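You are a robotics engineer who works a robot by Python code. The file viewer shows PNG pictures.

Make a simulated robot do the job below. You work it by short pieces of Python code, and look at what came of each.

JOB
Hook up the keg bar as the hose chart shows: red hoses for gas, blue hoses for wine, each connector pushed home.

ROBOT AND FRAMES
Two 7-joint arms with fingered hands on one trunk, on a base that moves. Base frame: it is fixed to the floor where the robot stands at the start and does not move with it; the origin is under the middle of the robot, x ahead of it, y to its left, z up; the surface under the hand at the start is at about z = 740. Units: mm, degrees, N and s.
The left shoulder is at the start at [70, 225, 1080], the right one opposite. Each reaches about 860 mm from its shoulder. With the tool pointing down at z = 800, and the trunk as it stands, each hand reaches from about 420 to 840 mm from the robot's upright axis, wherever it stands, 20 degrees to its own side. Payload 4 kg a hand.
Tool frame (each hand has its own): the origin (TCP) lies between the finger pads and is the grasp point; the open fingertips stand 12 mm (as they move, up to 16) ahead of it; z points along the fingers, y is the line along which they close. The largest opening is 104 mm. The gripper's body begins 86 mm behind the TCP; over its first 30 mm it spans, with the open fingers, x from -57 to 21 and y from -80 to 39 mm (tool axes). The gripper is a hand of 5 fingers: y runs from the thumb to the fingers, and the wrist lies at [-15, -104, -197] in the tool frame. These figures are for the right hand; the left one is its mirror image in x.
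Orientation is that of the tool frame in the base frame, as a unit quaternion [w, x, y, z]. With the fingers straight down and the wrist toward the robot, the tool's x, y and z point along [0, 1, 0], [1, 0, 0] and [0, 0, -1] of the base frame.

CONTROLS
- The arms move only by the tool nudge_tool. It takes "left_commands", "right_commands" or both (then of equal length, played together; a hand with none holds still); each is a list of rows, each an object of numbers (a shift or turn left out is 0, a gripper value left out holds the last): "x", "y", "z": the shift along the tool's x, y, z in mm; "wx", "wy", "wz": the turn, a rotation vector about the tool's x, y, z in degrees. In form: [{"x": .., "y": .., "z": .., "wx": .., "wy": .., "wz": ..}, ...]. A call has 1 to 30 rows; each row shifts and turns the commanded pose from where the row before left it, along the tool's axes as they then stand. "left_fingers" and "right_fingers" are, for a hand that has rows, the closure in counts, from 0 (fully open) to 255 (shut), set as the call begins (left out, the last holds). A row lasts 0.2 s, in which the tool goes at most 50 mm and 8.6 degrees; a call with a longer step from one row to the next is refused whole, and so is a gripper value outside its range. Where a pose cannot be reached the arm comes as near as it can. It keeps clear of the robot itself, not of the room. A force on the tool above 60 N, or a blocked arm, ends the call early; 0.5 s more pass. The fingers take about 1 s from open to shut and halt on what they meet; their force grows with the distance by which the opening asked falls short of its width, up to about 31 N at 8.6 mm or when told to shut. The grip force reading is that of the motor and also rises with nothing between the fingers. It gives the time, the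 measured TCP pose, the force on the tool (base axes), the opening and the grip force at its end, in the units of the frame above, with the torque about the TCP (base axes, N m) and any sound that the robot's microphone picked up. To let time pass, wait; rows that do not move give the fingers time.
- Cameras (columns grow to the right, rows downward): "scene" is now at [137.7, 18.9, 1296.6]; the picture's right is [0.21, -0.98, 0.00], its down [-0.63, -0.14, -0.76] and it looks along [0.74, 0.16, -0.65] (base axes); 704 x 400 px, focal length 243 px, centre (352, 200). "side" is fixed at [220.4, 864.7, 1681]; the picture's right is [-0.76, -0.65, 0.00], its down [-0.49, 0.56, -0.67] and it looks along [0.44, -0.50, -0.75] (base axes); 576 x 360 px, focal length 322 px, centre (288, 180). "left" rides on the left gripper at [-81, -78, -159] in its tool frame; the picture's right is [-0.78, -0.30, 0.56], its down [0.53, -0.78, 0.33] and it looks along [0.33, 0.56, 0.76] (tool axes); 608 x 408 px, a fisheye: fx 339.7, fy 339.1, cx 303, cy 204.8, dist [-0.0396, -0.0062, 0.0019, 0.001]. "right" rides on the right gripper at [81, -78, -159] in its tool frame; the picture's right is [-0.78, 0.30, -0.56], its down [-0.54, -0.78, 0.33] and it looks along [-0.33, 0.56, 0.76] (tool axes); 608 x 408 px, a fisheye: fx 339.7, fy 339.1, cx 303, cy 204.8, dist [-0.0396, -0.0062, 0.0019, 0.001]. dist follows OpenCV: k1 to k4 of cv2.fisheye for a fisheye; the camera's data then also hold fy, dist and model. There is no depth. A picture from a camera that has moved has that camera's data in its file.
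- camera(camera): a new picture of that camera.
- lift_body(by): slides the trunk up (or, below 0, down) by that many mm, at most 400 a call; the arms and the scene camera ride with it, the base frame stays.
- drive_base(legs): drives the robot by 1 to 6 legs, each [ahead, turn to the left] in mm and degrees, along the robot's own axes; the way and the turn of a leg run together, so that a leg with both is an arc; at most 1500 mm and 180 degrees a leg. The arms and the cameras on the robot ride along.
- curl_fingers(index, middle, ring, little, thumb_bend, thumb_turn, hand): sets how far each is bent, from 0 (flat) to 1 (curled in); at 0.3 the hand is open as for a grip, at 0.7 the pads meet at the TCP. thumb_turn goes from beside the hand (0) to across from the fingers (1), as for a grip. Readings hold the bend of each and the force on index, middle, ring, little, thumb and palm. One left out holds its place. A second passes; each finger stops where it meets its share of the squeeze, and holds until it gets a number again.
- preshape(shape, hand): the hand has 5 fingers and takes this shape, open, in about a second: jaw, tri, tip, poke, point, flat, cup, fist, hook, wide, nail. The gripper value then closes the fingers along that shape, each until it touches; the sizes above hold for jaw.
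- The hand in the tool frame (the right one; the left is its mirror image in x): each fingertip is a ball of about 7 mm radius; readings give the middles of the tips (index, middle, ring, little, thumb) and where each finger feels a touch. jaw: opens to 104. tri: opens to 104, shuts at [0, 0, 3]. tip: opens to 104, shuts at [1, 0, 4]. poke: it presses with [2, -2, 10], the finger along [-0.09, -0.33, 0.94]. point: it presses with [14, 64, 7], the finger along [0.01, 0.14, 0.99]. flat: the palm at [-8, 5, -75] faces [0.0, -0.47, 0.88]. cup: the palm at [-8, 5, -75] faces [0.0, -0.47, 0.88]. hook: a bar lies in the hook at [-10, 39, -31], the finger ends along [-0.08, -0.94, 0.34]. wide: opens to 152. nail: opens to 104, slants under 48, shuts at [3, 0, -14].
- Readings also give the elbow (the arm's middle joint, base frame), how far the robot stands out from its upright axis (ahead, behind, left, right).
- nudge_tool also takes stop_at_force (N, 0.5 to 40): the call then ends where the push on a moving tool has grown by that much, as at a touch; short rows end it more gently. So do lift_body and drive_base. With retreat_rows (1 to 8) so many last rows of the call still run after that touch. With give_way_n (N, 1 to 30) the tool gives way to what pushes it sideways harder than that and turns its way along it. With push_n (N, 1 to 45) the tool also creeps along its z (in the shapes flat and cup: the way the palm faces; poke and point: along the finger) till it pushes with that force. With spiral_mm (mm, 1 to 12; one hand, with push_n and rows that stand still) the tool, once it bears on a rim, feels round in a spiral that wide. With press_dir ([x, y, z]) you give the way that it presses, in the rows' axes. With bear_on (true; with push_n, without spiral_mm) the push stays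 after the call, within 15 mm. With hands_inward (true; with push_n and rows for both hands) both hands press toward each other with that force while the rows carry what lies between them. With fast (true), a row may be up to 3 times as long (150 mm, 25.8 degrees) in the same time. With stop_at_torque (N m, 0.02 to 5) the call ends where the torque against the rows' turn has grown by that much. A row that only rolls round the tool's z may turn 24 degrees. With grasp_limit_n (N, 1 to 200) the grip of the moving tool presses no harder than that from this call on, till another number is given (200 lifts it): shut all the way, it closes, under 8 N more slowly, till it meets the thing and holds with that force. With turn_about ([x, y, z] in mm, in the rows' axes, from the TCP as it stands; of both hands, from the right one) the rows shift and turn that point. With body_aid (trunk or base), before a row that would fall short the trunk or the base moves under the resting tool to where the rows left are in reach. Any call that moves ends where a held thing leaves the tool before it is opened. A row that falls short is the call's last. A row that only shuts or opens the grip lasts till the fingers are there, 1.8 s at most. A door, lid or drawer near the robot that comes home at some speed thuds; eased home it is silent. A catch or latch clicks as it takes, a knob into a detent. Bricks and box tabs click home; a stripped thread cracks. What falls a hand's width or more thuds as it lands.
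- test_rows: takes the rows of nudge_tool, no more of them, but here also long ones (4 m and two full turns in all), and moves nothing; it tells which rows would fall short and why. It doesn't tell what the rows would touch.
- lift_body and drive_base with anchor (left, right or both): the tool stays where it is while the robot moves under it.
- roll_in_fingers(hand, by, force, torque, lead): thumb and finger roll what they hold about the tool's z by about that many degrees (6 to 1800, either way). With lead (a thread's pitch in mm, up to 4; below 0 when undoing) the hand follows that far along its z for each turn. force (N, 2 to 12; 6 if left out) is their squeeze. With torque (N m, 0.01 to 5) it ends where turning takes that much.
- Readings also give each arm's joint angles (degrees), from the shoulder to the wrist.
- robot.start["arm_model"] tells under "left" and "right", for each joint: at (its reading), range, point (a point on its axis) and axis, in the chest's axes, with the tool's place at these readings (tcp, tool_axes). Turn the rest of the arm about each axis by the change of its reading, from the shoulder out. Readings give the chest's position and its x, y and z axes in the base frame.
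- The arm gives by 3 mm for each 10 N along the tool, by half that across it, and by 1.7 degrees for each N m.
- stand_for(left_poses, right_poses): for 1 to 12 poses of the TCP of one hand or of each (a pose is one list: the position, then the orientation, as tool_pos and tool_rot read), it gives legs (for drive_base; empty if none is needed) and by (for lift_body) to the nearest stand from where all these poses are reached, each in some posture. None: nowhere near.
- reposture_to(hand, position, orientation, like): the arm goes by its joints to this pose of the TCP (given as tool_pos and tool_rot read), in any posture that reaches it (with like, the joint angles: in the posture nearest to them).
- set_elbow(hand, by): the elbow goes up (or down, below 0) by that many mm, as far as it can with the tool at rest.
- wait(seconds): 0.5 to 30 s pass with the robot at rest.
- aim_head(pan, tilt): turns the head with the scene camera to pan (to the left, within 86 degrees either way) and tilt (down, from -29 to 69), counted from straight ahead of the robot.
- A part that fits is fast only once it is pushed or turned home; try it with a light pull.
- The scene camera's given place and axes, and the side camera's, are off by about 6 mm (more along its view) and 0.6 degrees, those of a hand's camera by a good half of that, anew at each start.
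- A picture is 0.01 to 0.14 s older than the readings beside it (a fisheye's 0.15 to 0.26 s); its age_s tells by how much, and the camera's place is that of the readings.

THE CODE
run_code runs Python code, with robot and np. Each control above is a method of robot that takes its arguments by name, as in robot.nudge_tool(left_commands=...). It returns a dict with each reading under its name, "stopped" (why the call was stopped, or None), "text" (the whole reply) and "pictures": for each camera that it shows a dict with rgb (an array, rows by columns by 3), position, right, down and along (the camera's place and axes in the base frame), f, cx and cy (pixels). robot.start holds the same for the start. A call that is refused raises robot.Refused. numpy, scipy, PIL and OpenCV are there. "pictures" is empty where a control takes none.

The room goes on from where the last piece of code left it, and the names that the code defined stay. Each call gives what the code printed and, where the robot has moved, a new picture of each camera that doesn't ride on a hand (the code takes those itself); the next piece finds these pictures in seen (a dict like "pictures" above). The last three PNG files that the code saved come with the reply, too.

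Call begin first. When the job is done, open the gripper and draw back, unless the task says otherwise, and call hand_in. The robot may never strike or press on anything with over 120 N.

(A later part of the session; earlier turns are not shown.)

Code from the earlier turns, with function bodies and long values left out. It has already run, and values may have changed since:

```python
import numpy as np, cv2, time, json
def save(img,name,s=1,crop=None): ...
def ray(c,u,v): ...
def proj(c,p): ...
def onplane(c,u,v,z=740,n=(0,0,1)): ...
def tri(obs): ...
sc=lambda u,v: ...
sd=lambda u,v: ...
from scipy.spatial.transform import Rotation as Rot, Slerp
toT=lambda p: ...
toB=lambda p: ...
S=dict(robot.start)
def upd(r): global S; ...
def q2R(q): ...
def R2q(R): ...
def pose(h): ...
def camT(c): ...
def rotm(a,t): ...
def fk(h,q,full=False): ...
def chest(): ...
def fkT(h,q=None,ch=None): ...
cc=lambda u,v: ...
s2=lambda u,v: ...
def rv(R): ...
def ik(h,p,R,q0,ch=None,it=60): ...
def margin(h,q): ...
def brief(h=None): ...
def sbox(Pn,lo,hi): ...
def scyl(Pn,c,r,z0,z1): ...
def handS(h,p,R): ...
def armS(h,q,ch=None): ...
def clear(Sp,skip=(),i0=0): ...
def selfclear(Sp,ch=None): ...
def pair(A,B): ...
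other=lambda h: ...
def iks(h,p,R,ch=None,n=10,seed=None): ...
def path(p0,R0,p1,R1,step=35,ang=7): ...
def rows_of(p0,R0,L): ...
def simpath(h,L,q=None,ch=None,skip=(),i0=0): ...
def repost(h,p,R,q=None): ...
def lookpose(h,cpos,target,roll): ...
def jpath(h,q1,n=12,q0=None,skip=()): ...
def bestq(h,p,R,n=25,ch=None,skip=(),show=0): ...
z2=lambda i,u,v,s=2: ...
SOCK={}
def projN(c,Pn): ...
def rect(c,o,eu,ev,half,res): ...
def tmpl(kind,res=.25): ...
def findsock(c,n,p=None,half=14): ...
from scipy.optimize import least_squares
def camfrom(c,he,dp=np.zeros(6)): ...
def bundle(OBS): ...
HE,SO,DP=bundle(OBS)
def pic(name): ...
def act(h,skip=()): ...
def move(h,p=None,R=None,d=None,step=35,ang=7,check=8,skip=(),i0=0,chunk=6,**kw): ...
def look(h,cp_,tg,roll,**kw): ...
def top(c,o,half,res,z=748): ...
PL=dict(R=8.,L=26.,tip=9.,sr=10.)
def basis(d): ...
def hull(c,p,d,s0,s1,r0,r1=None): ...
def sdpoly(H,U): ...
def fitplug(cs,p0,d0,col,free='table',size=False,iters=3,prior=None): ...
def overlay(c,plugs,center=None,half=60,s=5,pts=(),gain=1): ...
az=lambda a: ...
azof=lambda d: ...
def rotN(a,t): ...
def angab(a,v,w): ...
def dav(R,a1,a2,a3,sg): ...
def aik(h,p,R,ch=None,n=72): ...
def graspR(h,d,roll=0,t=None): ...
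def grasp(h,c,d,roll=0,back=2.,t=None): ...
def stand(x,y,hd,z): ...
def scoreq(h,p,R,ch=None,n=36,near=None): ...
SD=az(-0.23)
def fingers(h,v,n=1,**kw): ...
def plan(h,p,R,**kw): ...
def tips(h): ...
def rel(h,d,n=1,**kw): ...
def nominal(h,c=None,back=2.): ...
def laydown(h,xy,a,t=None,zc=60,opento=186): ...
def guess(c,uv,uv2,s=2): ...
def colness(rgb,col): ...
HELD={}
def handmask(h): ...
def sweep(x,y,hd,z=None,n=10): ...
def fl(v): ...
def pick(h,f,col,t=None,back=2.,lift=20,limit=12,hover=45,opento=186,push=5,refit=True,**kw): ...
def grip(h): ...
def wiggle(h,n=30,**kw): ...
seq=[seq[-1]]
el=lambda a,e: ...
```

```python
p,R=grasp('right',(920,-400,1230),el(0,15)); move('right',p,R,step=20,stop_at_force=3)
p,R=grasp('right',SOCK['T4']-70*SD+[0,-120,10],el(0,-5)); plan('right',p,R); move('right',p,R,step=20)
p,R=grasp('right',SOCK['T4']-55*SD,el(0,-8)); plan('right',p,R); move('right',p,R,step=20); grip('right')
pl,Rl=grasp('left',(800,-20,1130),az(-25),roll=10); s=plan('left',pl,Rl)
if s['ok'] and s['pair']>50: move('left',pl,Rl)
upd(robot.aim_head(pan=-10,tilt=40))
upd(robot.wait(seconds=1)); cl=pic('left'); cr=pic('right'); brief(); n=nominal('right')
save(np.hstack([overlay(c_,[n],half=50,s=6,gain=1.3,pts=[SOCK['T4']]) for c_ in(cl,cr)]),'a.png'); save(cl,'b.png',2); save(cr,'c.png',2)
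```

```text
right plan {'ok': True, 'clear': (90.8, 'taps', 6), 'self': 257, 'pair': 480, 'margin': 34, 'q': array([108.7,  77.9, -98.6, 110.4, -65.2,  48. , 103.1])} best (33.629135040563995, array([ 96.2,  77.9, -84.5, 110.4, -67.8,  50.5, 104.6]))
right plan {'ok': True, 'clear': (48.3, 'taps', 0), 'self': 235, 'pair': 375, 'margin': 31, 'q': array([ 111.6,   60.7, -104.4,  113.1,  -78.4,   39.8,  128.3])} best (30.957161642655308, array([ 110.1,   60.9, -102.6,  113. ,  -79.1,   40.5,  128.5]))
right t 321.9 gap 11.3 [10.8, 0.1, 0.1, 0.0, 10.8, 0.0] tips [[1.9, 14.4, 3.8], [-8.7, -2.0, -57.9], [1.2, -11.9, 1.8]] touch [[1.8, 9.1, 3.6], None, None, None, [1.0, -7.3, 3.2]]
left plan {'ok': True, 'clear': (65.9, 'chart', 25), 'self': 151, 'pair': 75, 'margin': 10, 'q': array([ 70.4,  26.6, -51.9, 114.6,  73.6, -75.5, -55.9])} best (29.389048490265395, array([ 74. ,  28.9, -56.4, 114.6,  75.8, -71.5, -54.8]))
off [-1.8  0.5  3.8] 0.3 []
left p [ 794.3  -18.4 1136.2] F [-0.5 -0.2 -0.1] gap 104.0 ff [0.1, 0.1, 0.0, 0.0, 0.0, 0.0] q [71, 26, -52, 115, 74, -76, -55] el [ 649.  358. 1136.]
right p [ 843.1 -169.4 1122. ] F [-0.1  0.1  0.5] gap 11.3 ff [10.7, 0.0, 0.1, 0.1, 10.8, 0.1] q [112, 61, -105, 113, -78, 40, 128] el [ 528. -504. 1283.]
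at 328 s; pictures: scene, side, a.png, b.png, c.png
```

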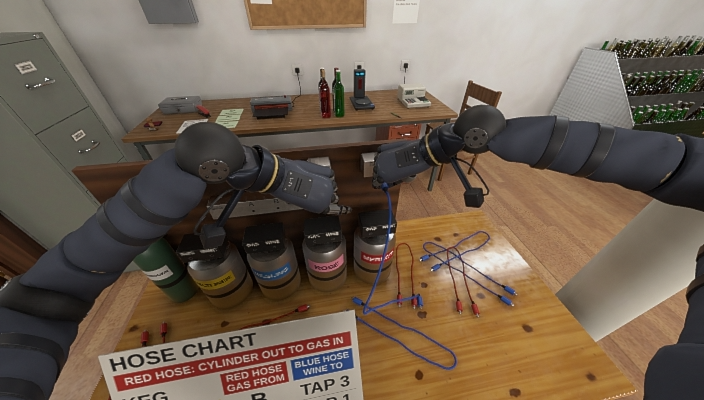

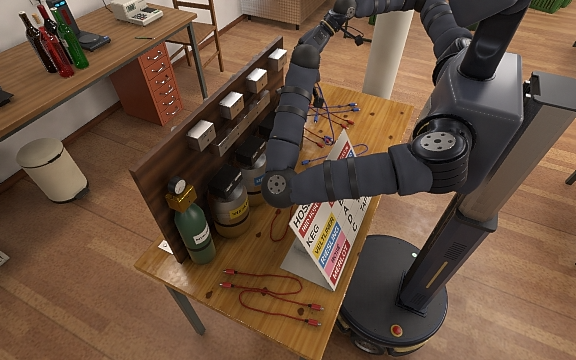

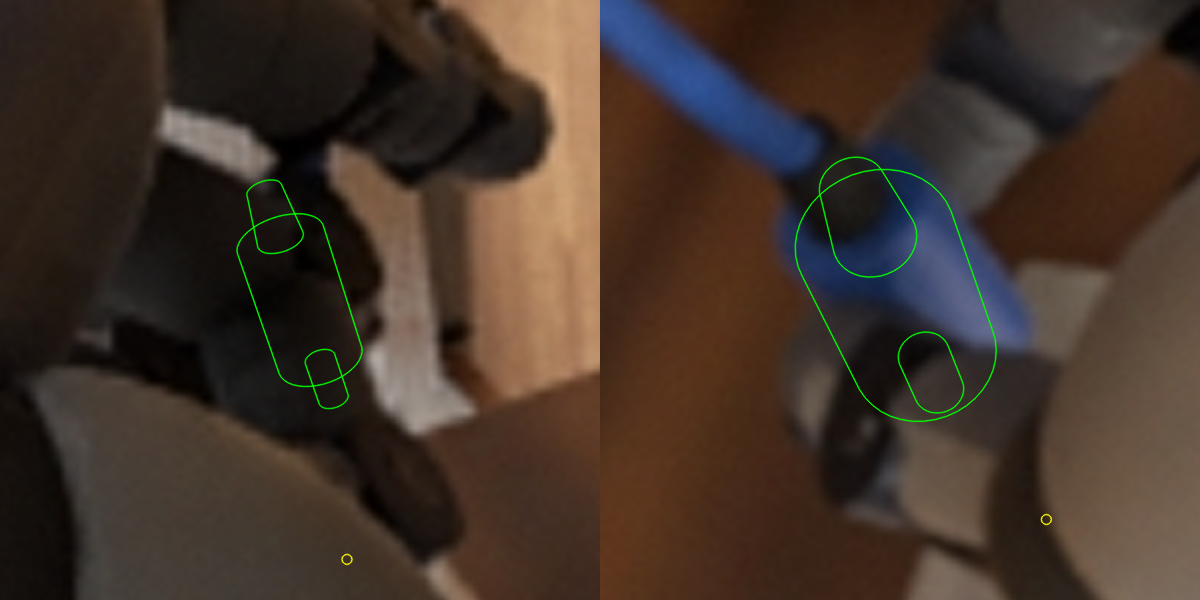

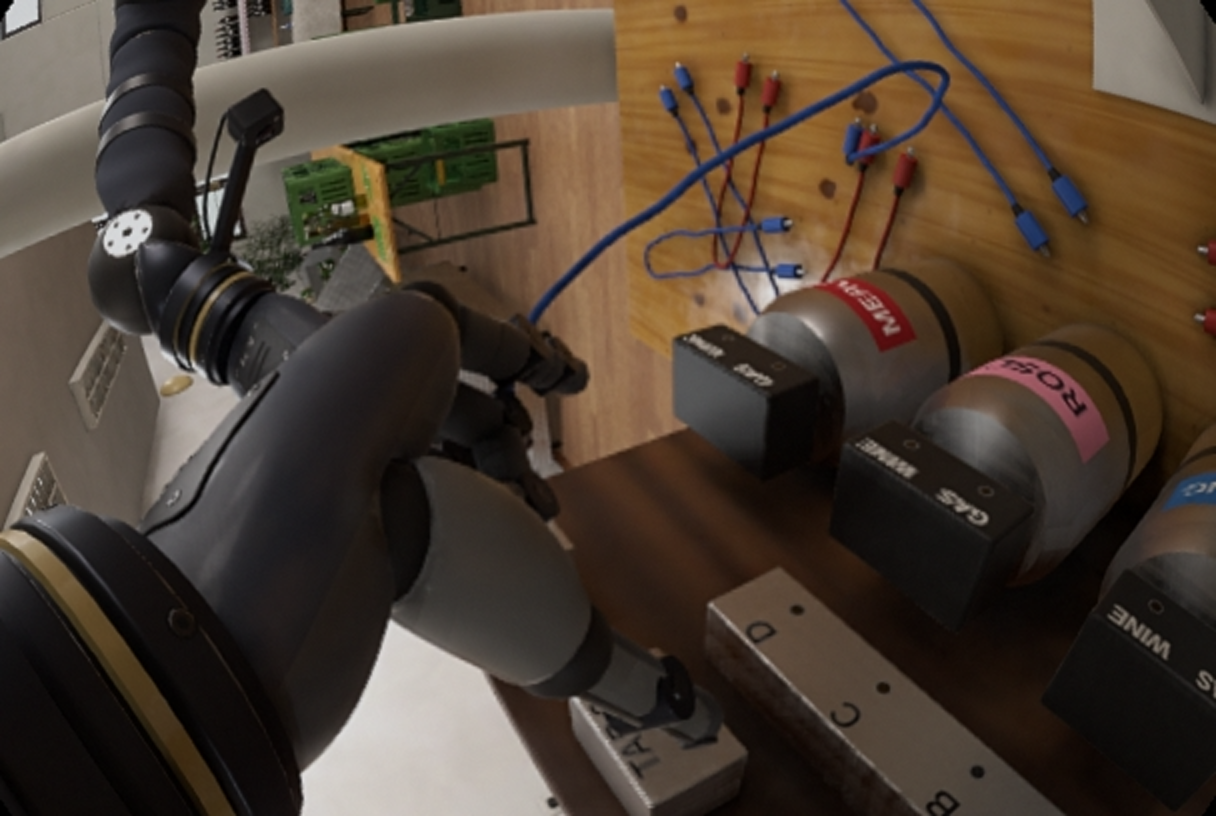

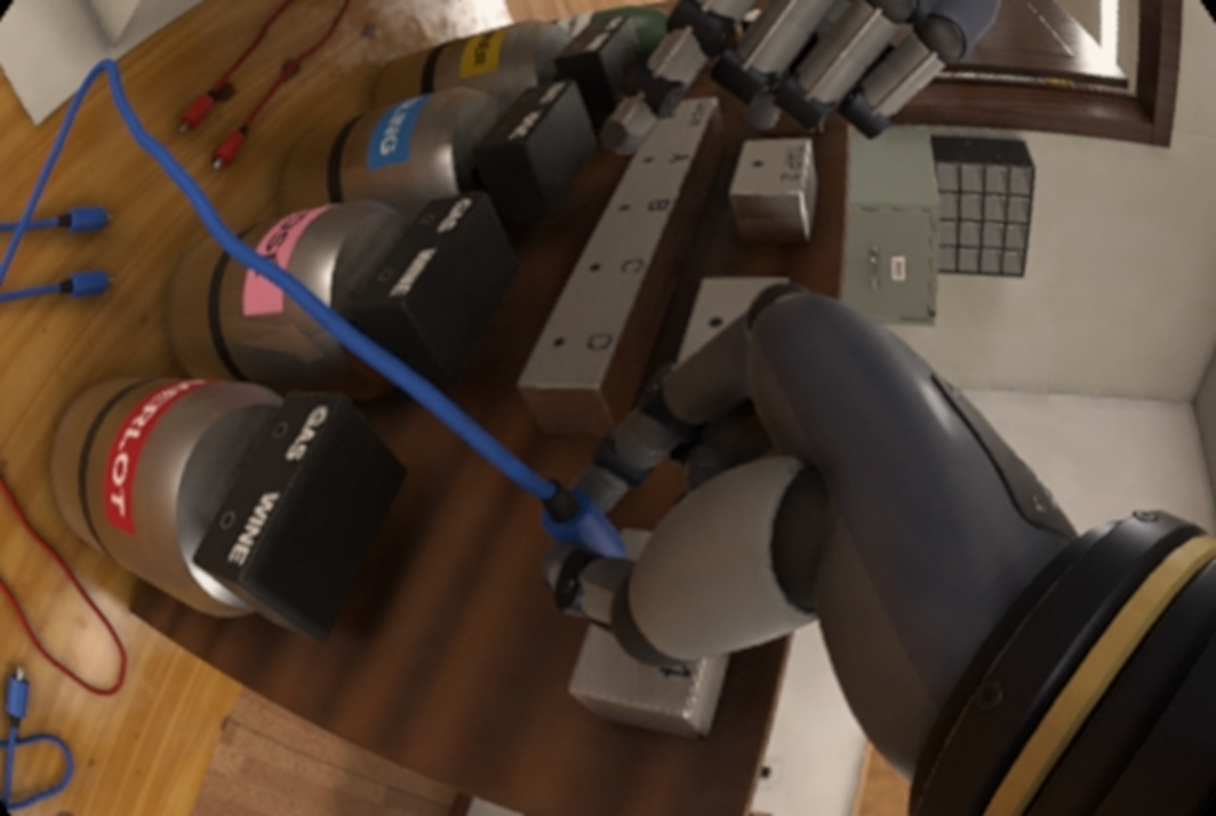

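```python
cr0=cr
move('left',d=(-10,20,75))
upd(robot.wait(seconds=.5)); cl=pic('left'); cr=pic('right'); n=nominal('right'); grip('right')
save(np.hstack([overlay(c_,[n],half=50,s=5,gain=1.5,pts=[SOCK['T4']]) for c_ in(cl,cr,cr0)]),'a.png'); save(cl,'b.png',2)
```

```text
right t 329.4 gap 11.3 [10.7, 0.1, 0.0, 0.0, 10.8, 0.1] tips [[1.9, 14.4, 3.8], [-8.7, -2.0, -57.9], [1.2, -11.9, 1.8]] touch [[2.1, 10.2, 3.8], None, None, None, [1.1, -7.5, 2.8]]
at 329 s; pictures: scene, side, a.png, b.png
```

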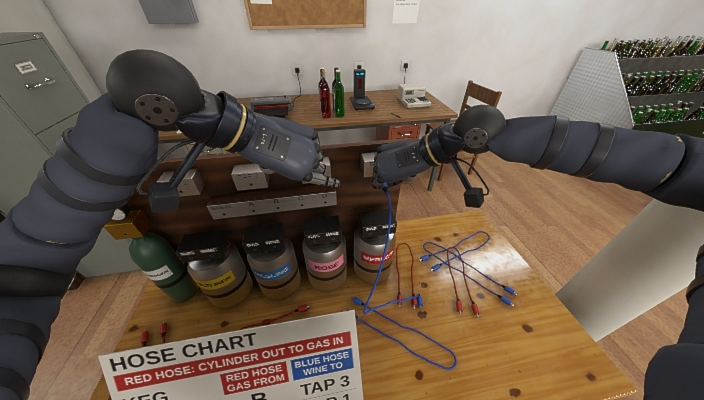

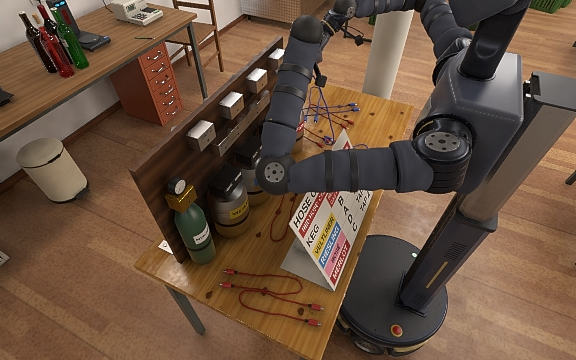

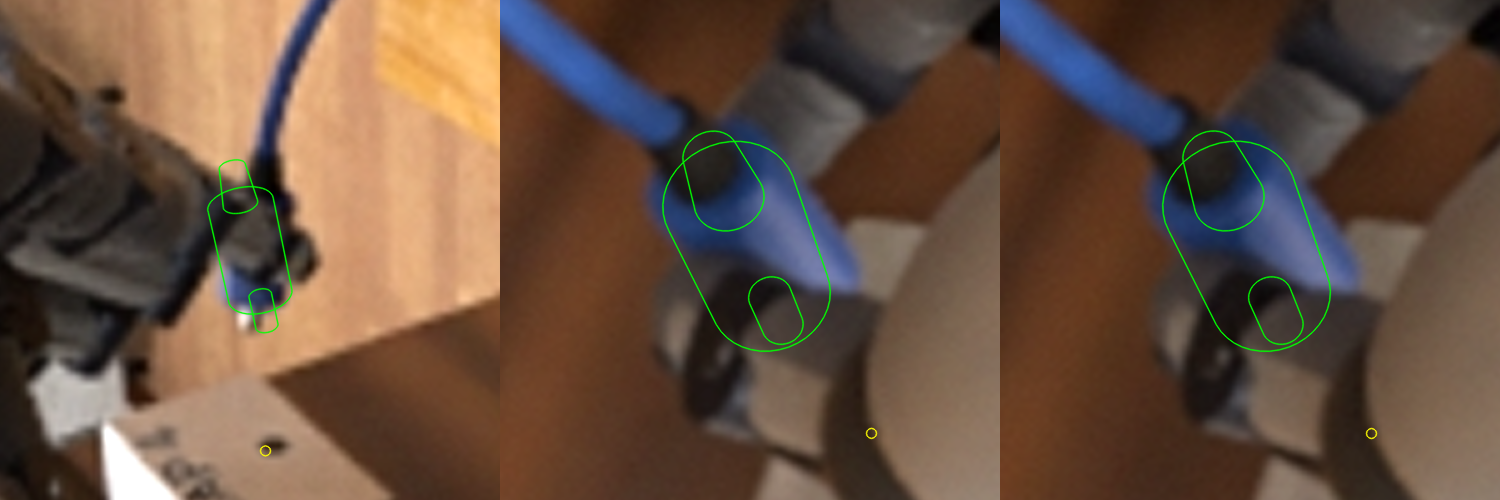

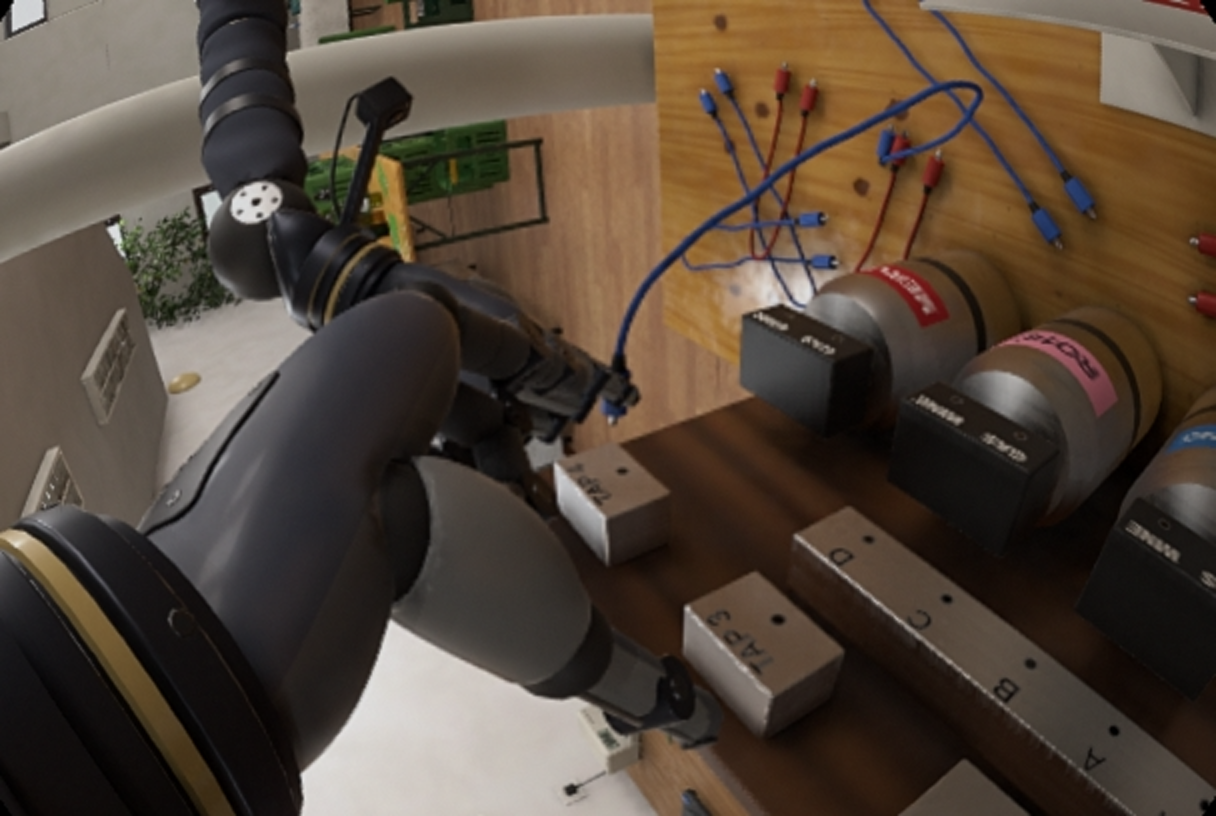

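```python
def relocate(c,names=None,verbose=True,half=9):
    obs=[]
    for n in (names or SOCK):
        if n in DONE or n=='OUT' and not OUTOK: continue
        uv=proj(c,SOCK[n]); v=SOCK[n]-c['position']; dist=np.linalg.norm(v)
        if not(8<uv[0]<600 and 8<uv[1]<400) or dist>520 or v[0]/dist<.45: continue
        u,s,dd,im=findsock(c,n,half=6.5+half/2)
        if s>(.68 if n[0] in 'GW' else .85) and max(abs(dd[0]),abs(dd[1]))<half/2-.2: obs.append((n,u,dd))
    if len(obs)<2: print('relocate: too few',len(obs)); return c
    h=c['name']
    f=lambda x:np.r_[np.concatenate([(projN(camfrom(c,HE[h],x),SOCK[n])-u)/.25 for n,u,_ in obs]),x/np.array([1.2,1.2,1.2,.1,.1,.1])]
    s=least_squares(f,np.zeros(6),loss='soft_l1'); o=camfrom(c,HE[h],s.x); p,R=c['tool']
    o['tool']=(p+s.x[:3],Rot.from_rotvec(np.radians(s.x[3:])).as_matrix()@R); o['dp']=s.x
    if verbose: print('reloc',h,[n for n,_,_ in obs],np.round(s.x[:3],1),np.round(s.x[3:]*100),'rms %.2f'%np.sqrt(np.mean((s.fun[:-6]*.25)**2)))
    return o
DONE=set(); OUTOK=False
cl2=relocate(cl); cr2=relocate(cr)
u=proj(cr,nominal('right',cr)[0]); print(u, proj(cl2,nominal('right',cr2)[0]))
def zoom(c,u0,v0,half,s,gain=1.5):
    im=cv2.resize(np.clip(c['rgb'][v0-half:v0+half,u0-half:u0+half]*float(gain),0,255).astype(np.uint8),None,fx=s,fy=s,interpolation=cv2.INTER_CUBIC)
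    for k in range(-half,half):
        if (u0+k)%10==0: x=int((k+half+.5)*s); cv2.line(im,(x,0),(x,8),(255,255,0)); cv2.putText(im,str(u0+k),(x-12,20),0,.4,(255,255,0))
        if (v0+k)%10==0: y=int((k+half+.5)*s); cv2.line(im,(0,y),(8,y),(255,255,0)); cv2.putText(im,str(v0+k),(10,y+4),0,.4,(255,255,0))
    return im
save(np.hstack([zoom(cr,290,265,35,10),zoom(cl,305,200,35,10)]),'a.png')
```

```text
reloc left ['T3', 'A', 'B', 'C', 'D', 'W2', 'G3', 'T4'] [ 1.3 -1.9  1.3] [-8. -1. 11.] rms 0.10
reloc right ['T2', 'T3', 'A', 'B', 'C', 'D', 'W3', 'G4', 'W4'] [ 0.8 -0.8  0.9] [ 1.  2. -0.] rms 0.09
[291.5 268.8] [307.3 196.1]
at 329 s; pictures: a.png
```

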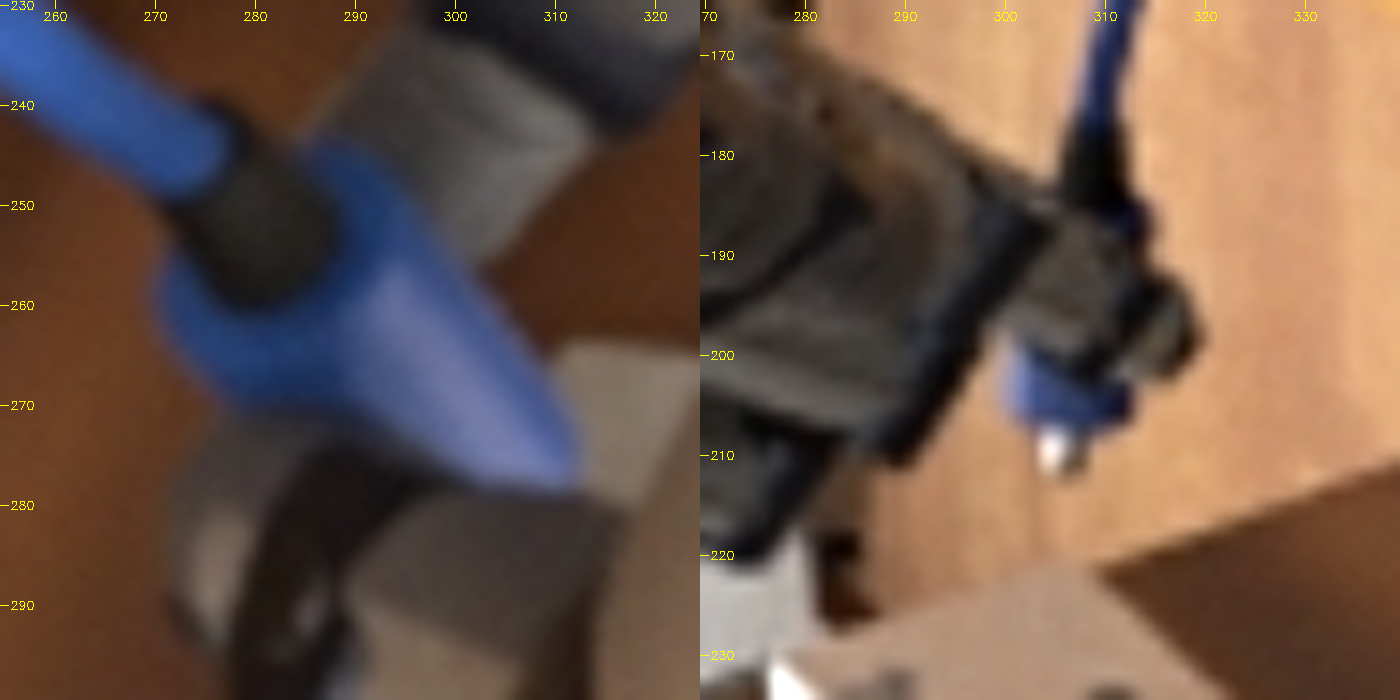

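```python
from scipy.ndimage import map_coordinates, gaussian_filter1d
def chroma(c,col):
    a=c['rgb'].astype(np.float32)
    return a[...,2]-a[...,0] if col=='b' else a[...,0]-1.0*a[...,1]-0.6*np.maximum(a[...,1]-a[...,2],0)
def edges(c,p,d,col,maskf=None,w=4):
    l=PL['L']/2; H=hull(c,p,d,-l,l,PL['R']); Hc=np.vstack([H,H[:1]]); s=np.r_[0,np.cumsum(np.linalg.norm(np.diff(Hc,axis=0),axis=1))]
    t=np.arange(0,s[-1],1.5); at=lambda t:np.c_[np.interp(t%s[-1],s,Hc[:,0]),np.interp(t%s[-1],s,Hc[:,1])]
    U=at(t); T=at(t+1)-at(t-1); N=np.c_[T[:,1],-T[:,0]]; N/=np.linalg.norm(N,axis=1)[:,None]; N*=np.sign(((U-H.mean(0))*N).sum(1))[:,None]
    ok=sdpoly(hull(c,p,d,-l-25,-l,5.5,4.5),U)>1.5
    if maskf is not None: ok&=maskf(U)
    k=np.arange(-w-2,w+2.01,.25); Q=U[:,None]+k[None,:,None]*N[:,None]
    V=map_coordinates(chroma(c,col),[Q[...,1],Q[...,0]],order=3,mode='nearest'); G=-gaussian_filter1d(V,3,axis=1,order=1)*4
    G[:,:8]=0; G[:,-8:]=0; j=G.argmax(1); g=G.max(1); ok&=(g>3)&(j>8)&(j<len(k)-9)
    return (U+k[j][:,None]*N)[ok]
def thumbmask(h):
    def f(U):
        u=U[:,0] if h=='right' else 606-U[:,0]
        return U[:,1]<np.interp(u,[270,285,295,303,320],[269,267,272,275,276])
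    return f
def inhand(h,c,col,p0=None,d0=None,extra=(),show=True,yaw_s=4.,y_s=.7,size=False):
    tp,R=c['tool']; ft=np.array(c['S'][h+'_fingertips']); ym=(ft[0,1]+ft[4,1])/2+.3
    if p0 is None: p0,d0=nominal(h,c)
    sg=1 if h=='left' else -1
    def un(x): 
        t=np.radians(x[3]); return tp+R@x[:3],R@np.array([sg*np.cos(t)*np.cos(np.radians(x[4])),np.sin(np.radians(x[4])),np.sin(t)*np.cos(np.radians(x[4]))])
    dl=R.T@d0; x=np.r_[R.T@(p0-tp),np.degrees(np.arctan2(dl[2],sg*dl[0])),np.degrees(np.arcsin(dl[1]))]
    for w in(9,6,4,2.5,2):
        E=edges(c,*un(x),col,thumbmask(h),w)
        def f(x):
            p,d=un(x); l=PL['L']/2
            r=[sdpoly(hull(c,p,d,-l,l,PL['R']),E)/.6,[(x[1]-ym)/y_s,x[4]/yaw_s]]
            for c2,s,uv in extra: r.append((projN(c2,p+s*d)-uv)/.35)
            return np.concatenate(r)
        s=least_squares(f,x,loss='soft_l1',jac=lambda x:np.array([(f(x+e*.03)-f(x-e*.03))/.06 for e in np.eye(5)]).T,max_nfev=20); x=s.x
    p,d=un(x); dl=R.T@d; off=x[:3]-np.array([ft[[0,4],0].mean(),ym,3.3]); up=np.array([sg*dl[2],0,-sg*dl[0]])
    print('inhand',h,'n',len(E),'rms %.2f'%np.sqrt(np.mean((s.fun[:len(E)]*.6)**2)),'c',x[:3],'t %.1f yaw %.1f'%(x[3],x[4]),'ahead %.1f deep %.1f'%(off@dl,off@up),'tip',p+d*(PL['L']/2+PL['tip']),'az %.1f el %.1f'%(azof(d),np.degrees(np.arcsin(d[2]))))
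    HELD[h].update(c=x[:3],d=dl,E=E)
    return p,d
def ovE(c,pl,E=None,half=45,s=6,**kw):
    im=overlay(c,[pl],half=half,s=s,**kw); u=proj(c,pl[0])
    if E is not None:
        for e in E: cv2.circle(im,tuple(int(round(a)) for a in (e-u+half)*s),2,(255,0,255),-1)
    return im
n0=nominal('right',cr2); d0=el(0,14)
g=inhand('right',cr2,'b',n0[0],d0)
print(proj(cl2,g[0]+g[1]*21.7),proj(cl2,g[0]-g[1]*22.7))
g2=inhand('right',cr2,'b',*g,extra=[(cl2,21,(305.8,210.3)),(cl2,-22.7,(309,177.7))])
save(np.vstack([np.hstack([ovE(cr2,a,HELD['right']['E'],gain=1.5),ovE(cl2,a,pts=[SOCK['T4']],half=45)]) for a in(g,g2)]),'a.png')
```

```text
inhand right n 39 rms 0.25 c [0.5 0.2 1.8] t 30.0 yaw 0.4 ahead 0.1 deep 1.8 tip [ 866.2 -168.7 1123.9] az 0.6 el 6.7
[305.3 210.6] [307.1 175.5]
inhand right n 40 rms 0.30 c [-0.3  1.   3.5] t 28.3 yaw -0.9 ahead 1.7 deep 0.7 tip [ 867.7 -168.3 1123.7] az -0.7 el 8.4
at 329 s; pictures: a.png
```

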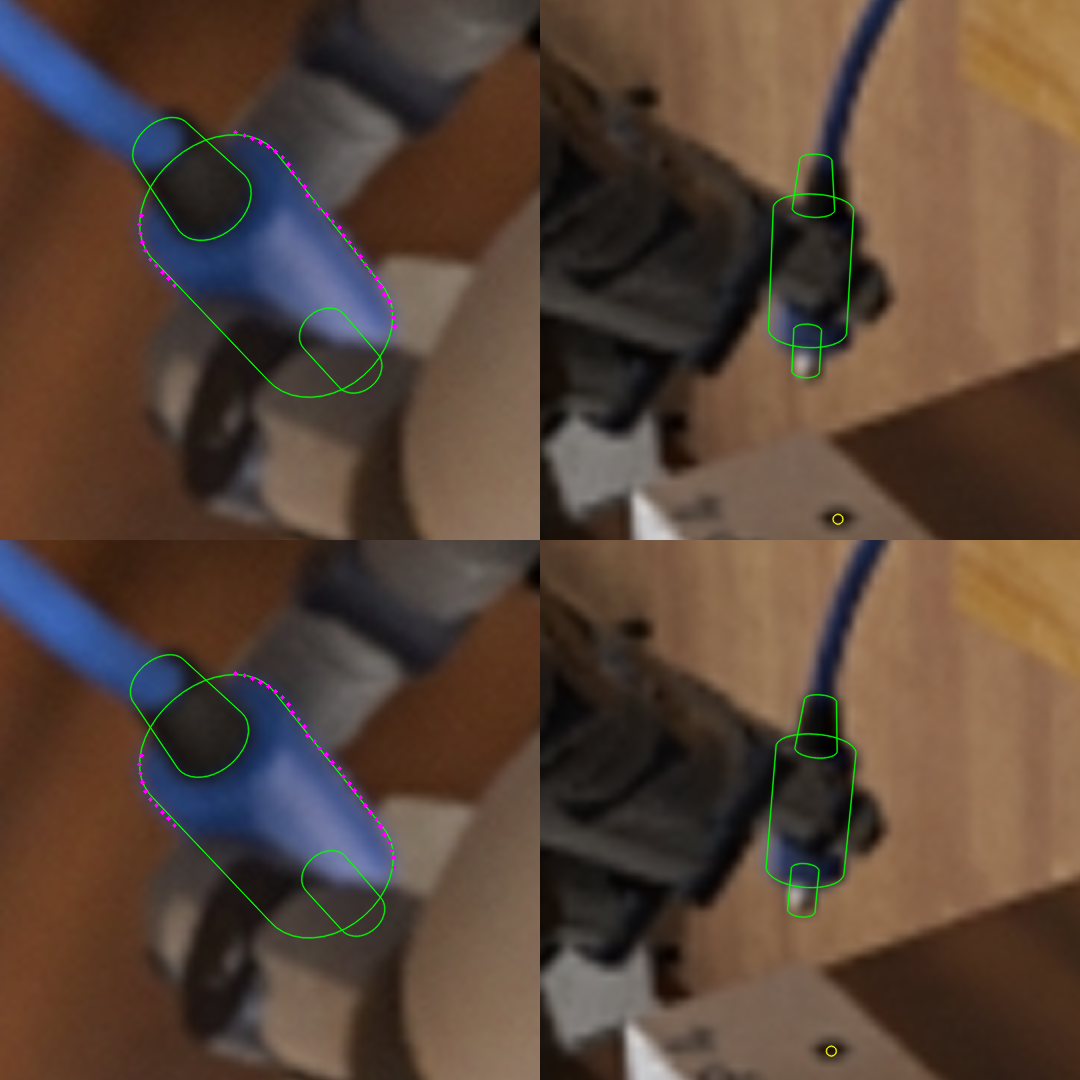

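```python
PL.update(R=7.85,L=25.5)
TL=lambda:PL['L']/2+PL['tip']
def state(h,n=None,wait=.5,**kw):
    if wait: upd(robot.wait(seconds=wait))
    c=relocate(pic(h),verbose=False); tp,R=c['tool']; H=HELD[h]
    p0,d0=(tp+R@H['c'],R@H['d']) if 'c' in H else nominal(h,c)
    p,d=inhand(h,c,H['col'],p0,d0,**kw); H.update(cam=c,p=p,dw=d,tip=p+d*TL())
    if n: e=H['tip']-SOCK[n]; print('   tip-sock: along %.1f left %.1f up %.1f'%(e@SD,e@np.cross([0,0,1],SD),e[2]),'reloc',c.get('dp',np.zeros(6))[:3],'F',toT(S[h+'_force']),'ff',S[h+'_finger forces'][0])
    return H
def steer(h,tip,d=None,step=10,ang=3,check=3,**kw):
    H=HELD[h]; tp,R=H['cam']['tool']
    Q=np.eye(3) if d is None else Rot.align_vectors([d],[H['dw']])[0].as_matrix()
    p1=np.array(tip)+Q@(tp-H['tip']); R1=Q@R; L=path(tp,R,p1,R1,step,ang)
    if check is not None:
        s=simpath(h,L,i0=2)
        if s['clear'][0]<check or not s['ok']: raise Exception('clearance %s'%s)
    r=upd(robot.nudge_tool(**{h+'_commands':rows_of(tp,R,L)},**kw))
    if r['stopped']: print('STOP',r['stopped'])
    return r
H=state('right','T4',wait=0)
steer('right',SOCK['T4']-14*SD,el(-.2,2)); H=state('right','T4')
steer('right',SOCK['T4']-4*SD); H=state('right','T4'); print(act('right'),clear(handS('right',*pose('right'))+[13,0,0,0],i0=2))
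cl=relocate(pic('left'))
save(np.hstack([ovE(H['cam'],(H['p'],H['dw']),H['E'],gain=1.5),ovE(cl,(H['p'],H['dw']),pts=[SOCK['T4']],half=45)]),'a.png')
```

```text
inhand right n 39 rms 0.23 c [-1.   1.4  4.8] t 29.4 yaw -0.4 ahead 2.9 deep -0.0 tip [ 869.1 -167.8 1122.7] az -0.2 el 7.3
   tip-sock: along -35.2 left 1.4 up 4.5 reloc [ 0.8 -0.8  0.9] F [ 0.7 -0.6  0. ] ff 10.7
inhand right n 39 rms 0.19 c [-1.   1.3  4.6] t 29.2 yaw -0.4 ahead 2.9 deep 0.1 tip [ 890.1 -168.8 1117.4] az -0.2 el 2.3
   tip-sock: along -14.2 left 0.5 up -0.8 reloc [ 0.2 -0.4  0.4] F [-0.  -0.4 -0.1] ff 10.8
inhand right n 38 rms 0.19 c [-1.1  1.2  4.6] t 28.2 yaw -1.2 ahead 3.0 deep 0.1 tip [ 900.2 -170.3 1118. ] az -1.1 el 3.1
   tip-sock: along -4.1 left -1.0 up -0.1 reloc [1.2 0.4 0.6] F [ 0.   0.5 -0.1] ff 10.9
((19.6, 'taps', 0), (188.3, 'taps', 20)) (11.8, 'taps', 6)
reloc left ['T3', 'A', 'B', 'C', 'D', 'W2', 'G3', 'T4'] [ 1.2 -1.8  1.5] [-9. -1. 14.] rms 0.09
at 333 s; pictures: scene, side, a.png
```

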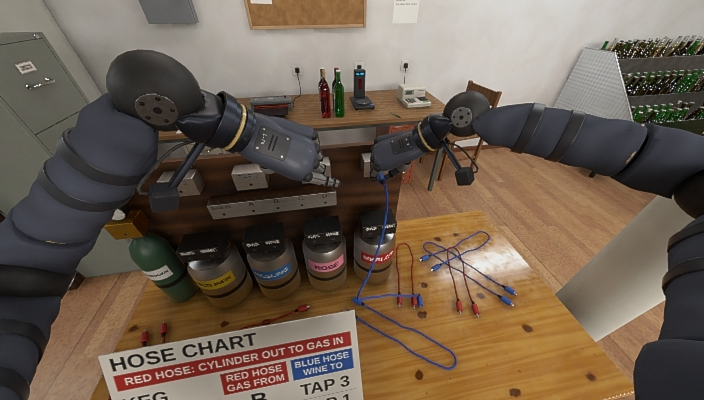

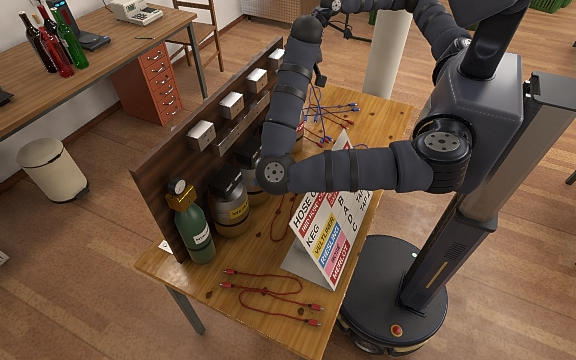

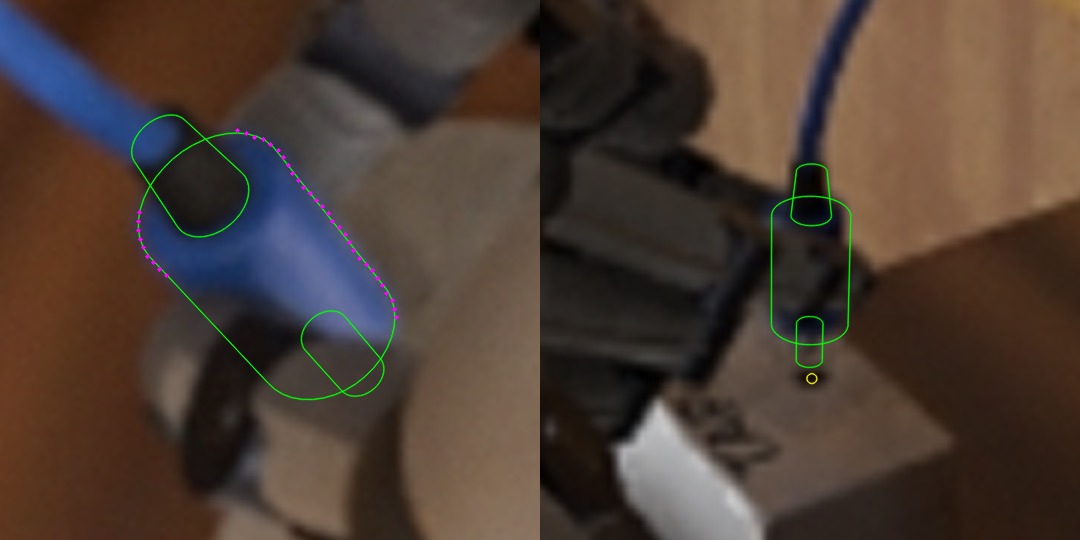

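```python
def sounds(r): return [l for l in r['text'].split('\n') if 'sound' in l.lower() or 'click' in l.lower() or 'thud' in l.lower() or 'heard' in l.lower()]
steer('right',SOCK['T4']-3*SD+[0,-.3,0]); p0=pose('right')[0]
r=rel('right',SD*13,13,stop_at_force=4); print(r['stopped'],pose('right')[0]-p0,toT(S['right_force']),sounds(r))
H=state('right','T4'); cl=relocate(pic('left'))
save(np.hstack([ovE(H['cam'],(H['p'],H['dw']),H['E'],gain=1.5),zoom(cl,*proj(cl,SOCK['T4']).astype(int),27,10,gain=2)]),'a.png')
```

```text
stopped in row 10 (right hand): the force on the tool changed by as much as was asked; the commanded pose now lies on the row's line, as far along as the tool got [ 5.5 -1.9 -1. ] [-0.7 -1.6 -0.8] []
inhand right n 39 rms 0.28 c [-0.7  1.3  3.6] t 30.1 yaw 1.3 ahead 1.3 deep 0.4 tip [ 907.6 -168.8 1117.6] az 1.5 el 1.2
   tip-sock: along 3.3 left 0.6 up -0.6 reloc [2.  0.4 0.8] F [-0.7  0.6 -2.1] ff 21.3
reloc left ['T3', 'A', 'B', 'C', 'D'] [ 1.6 -1.2  1.7] [-6. -4.  4.] rms 0.13
at 337 s; pictures: scene, side, a.png
```

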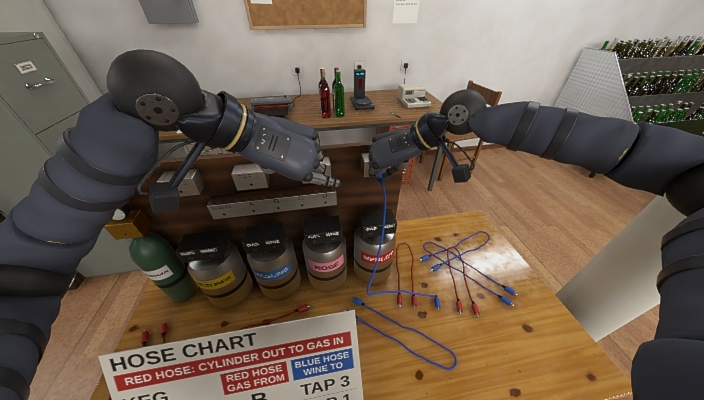

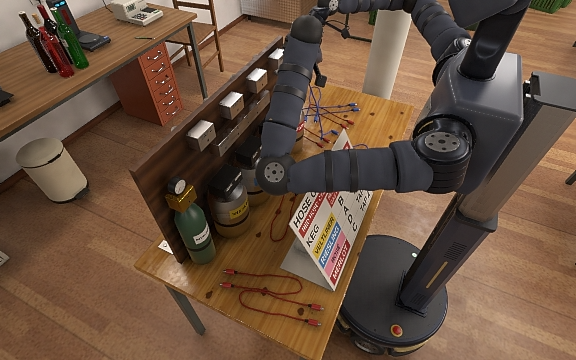

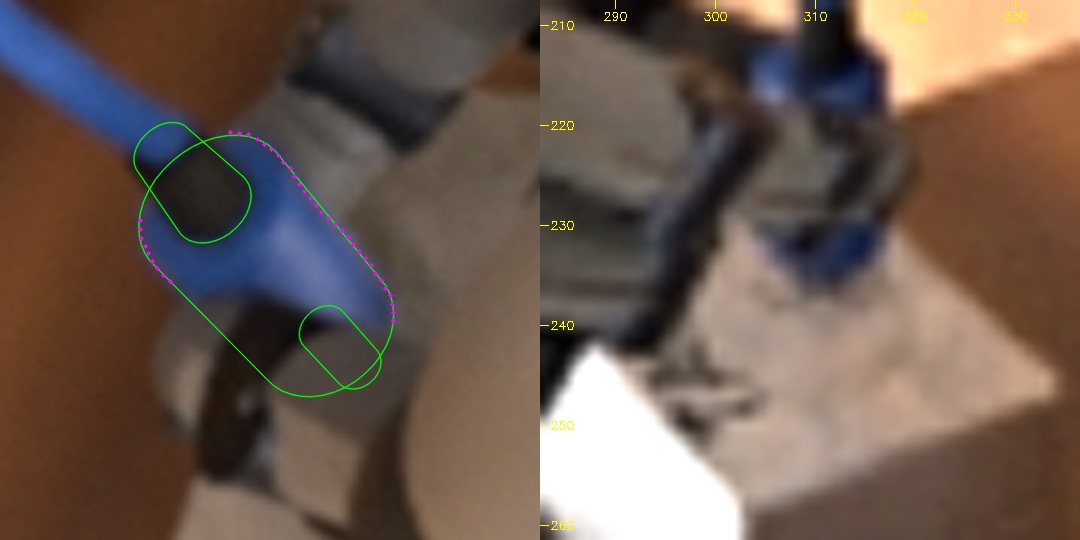

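```python
p0=pose('right')[0]
for i in range(5):
    r=rel('right',SD*2,2,stop_at_force=15); print(r['stopped'],pose('right')[0]-p0,toT(S['right_force']),sounds(r),S['right_finger forces'],[k for k in r if k not in robot.start])
    if r['stopped'] or -toT(S['right_force'])[0]>14: break
H=state('right','T4'); cl=relocate(pic('left'))
save(np.hstack([ovE(H['cam'],(H['p'],H['dw']),H['E'],gain=1.5),zoom(cl,*proj(cl,SOCK['T4']).astype(int),27,10,gain=2)]),'a.png')
```

```text
None [1.8 1.8 1.7] [-3.4  1.7 -0.3] [] [17.0, 0.0, 0.0, 0.0, 16.0, 0.0] ['right_touch', "right joints allow a turn about the tool's z of"]
None [2.3 2.  3.1] [-5.9  1.3 -0.1] [] [23.1, 0.0, 0.0, 0.1, 22.3, 0.1] ['right_touch', "right joints allow a turn about the tool's z of"]
None [3.9 1.  3.5] [-8.9  1.2 -0.9] [] [23.7, 0.0, 0.0, 0.0, 23.5, 0.0] ['right_touch', "right joints allow a turn about the tool's z of"]
None [4.4 0.9 4. ] [-10.1   2.   -1.9] [] [24.0, 0.0, 0.0, 0.0, 23.7, 0.0] ['right_touch', "right joints allow a turn about the tool's z of"]
None [3.5 1.1 3.1] [-13.3   1.1  -1.8] [] [23.9, 0.0, 0.0, 0.1, 24.2, 0.1] ['right_touch', "right joints allow a turn about the tool's z of"]
inhand right n 43 rms 0.27 c [1.8 2.1 2.4] t 34.9 yaw -5.0 ahead 0.0 deep 1.2 tip [ 907.8 -169.1 1118.2] az -4.5 el -3.9
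   tip-sock: along 3.5 left 0.2 up -0.0 reloc [ 1.2 -0.1  0.9] F [-13.3   0.   -0.5] ff 23.7
reloc left ['T3', 'A', 'B', 'C', 'D', 'W2', 'G3'] [ 0.9 -1.5  1.9] [-2. -5.  3.] rms 0.10
at 342 s; pictures: scene, side, a.png
```

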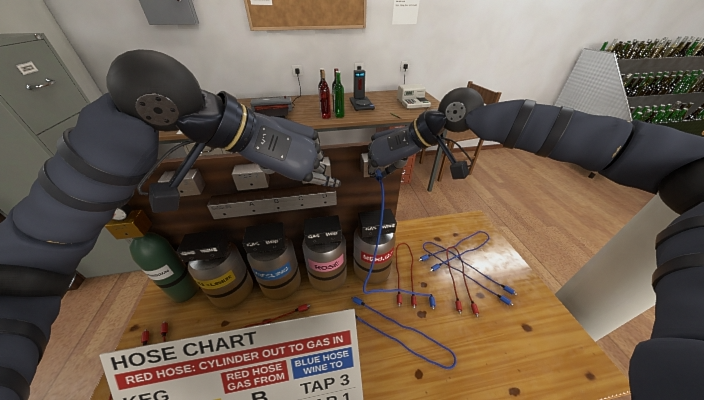

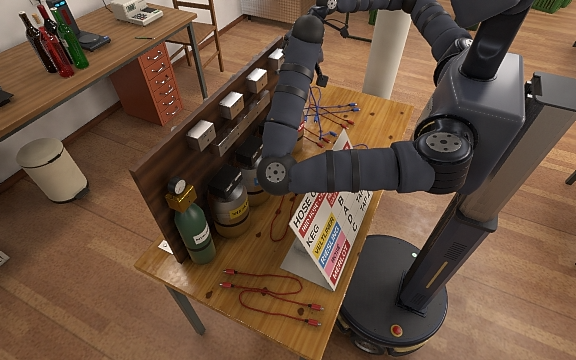

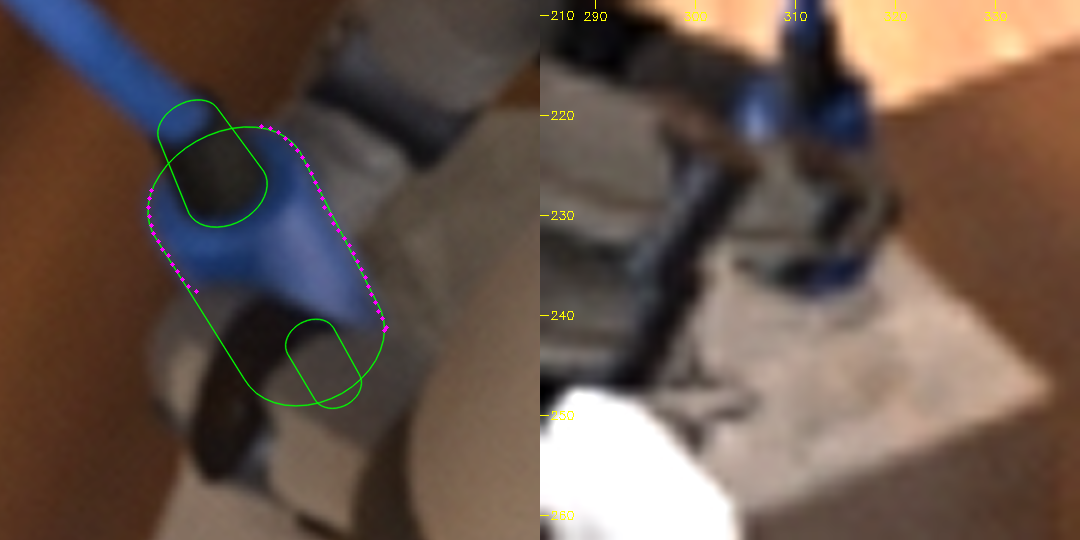

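```python
LF=np.cross([0,0,1],SD); UP=np.array([0,0,1.])
def recenter(h,n,fwd=0,gain=1.):
    H=HELD[h]; e=H['p']-SOCK[n]; e=e-SD*(e@SD); print('   centre off left %.1f up %.1f'%(e@LF,e[2]))
    r=rel(h,-e*gain+SD*fwd,2); print('  ',r['stopped'],toT(S[h+'_force']),sounds(r)); return r
for i in range(3):
    recenter('right','T4',0); H=state('right','T4')
cl=relocate(pic('left'))
save(np.hstack([ovE(H['cam'],(H['p'],H['dw']),H['E'],gain=1.5),zoom(cl,*proj(cl,SOCK['T4']).astype(int),27,10,gain=2),ovE(cl,(H['p'],H['dw']),half=27,s=10,pts=[SOCK['T4']],gain=2)]),'a.png')
```

```text
centre off left 1.8 up 1.5
   None [-11.9   1.1  -0.6] []
inhand right n 40 rms 0.23 c [-0.2  1.7  2.4] t 32.0 yaw 0.9 ahead 0.2 deep 1.2 tip [ 912.5 -169.7 1118.3] az 1.4 el -0.9
   tip-sock: along 8.2 left -0.3 up 0.2 reloc [0.9 0.4 0.9] F [-9.   0.9 -1.7] ff 23.6
   centre off left -0.9 up 0.5
   None [-9.6  0.3 -0.8] []
inhand right n 41 rms 0.20 c [-0.1  1.3  1.4] t 32.3 yaw 1.1 ahead -1.0 deep 1.5 tip [ 912.2 -170.  1118.6] az 1.5 el -1.1
   tip-sock: along 7.9 left -0.6 up 0.4 reloc [1.1 0.1 0.7] F [-9.2 -0.3  0.1] ff 23.7
   centre off left -1.3 up 0.8
   None [-8.7 -2.6 -0.1] []
inhand right n 41 rms 0.20 c [0.  1.3 1.9] t 32.0 yaw -0.2 ahead -0.4 deep 1.4 tip [ 912.7 -169.9 1118.3] az 0.2 el -0.8
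   tip-sock: along 8.4 left -0.5 up 0.1 reloc [1.3 0.5 1.1] F [-9.5 -1.4  0.5] ff 23.1
reloc left ['T3', 'A', 'B', 'C', 'D', 'W2', 'G3', 'W3'] [ 0.6 -1.   1.8] [ 0. -4.  1.] rms 0.09
at 346 s; pictures: scene, side, a.png
```

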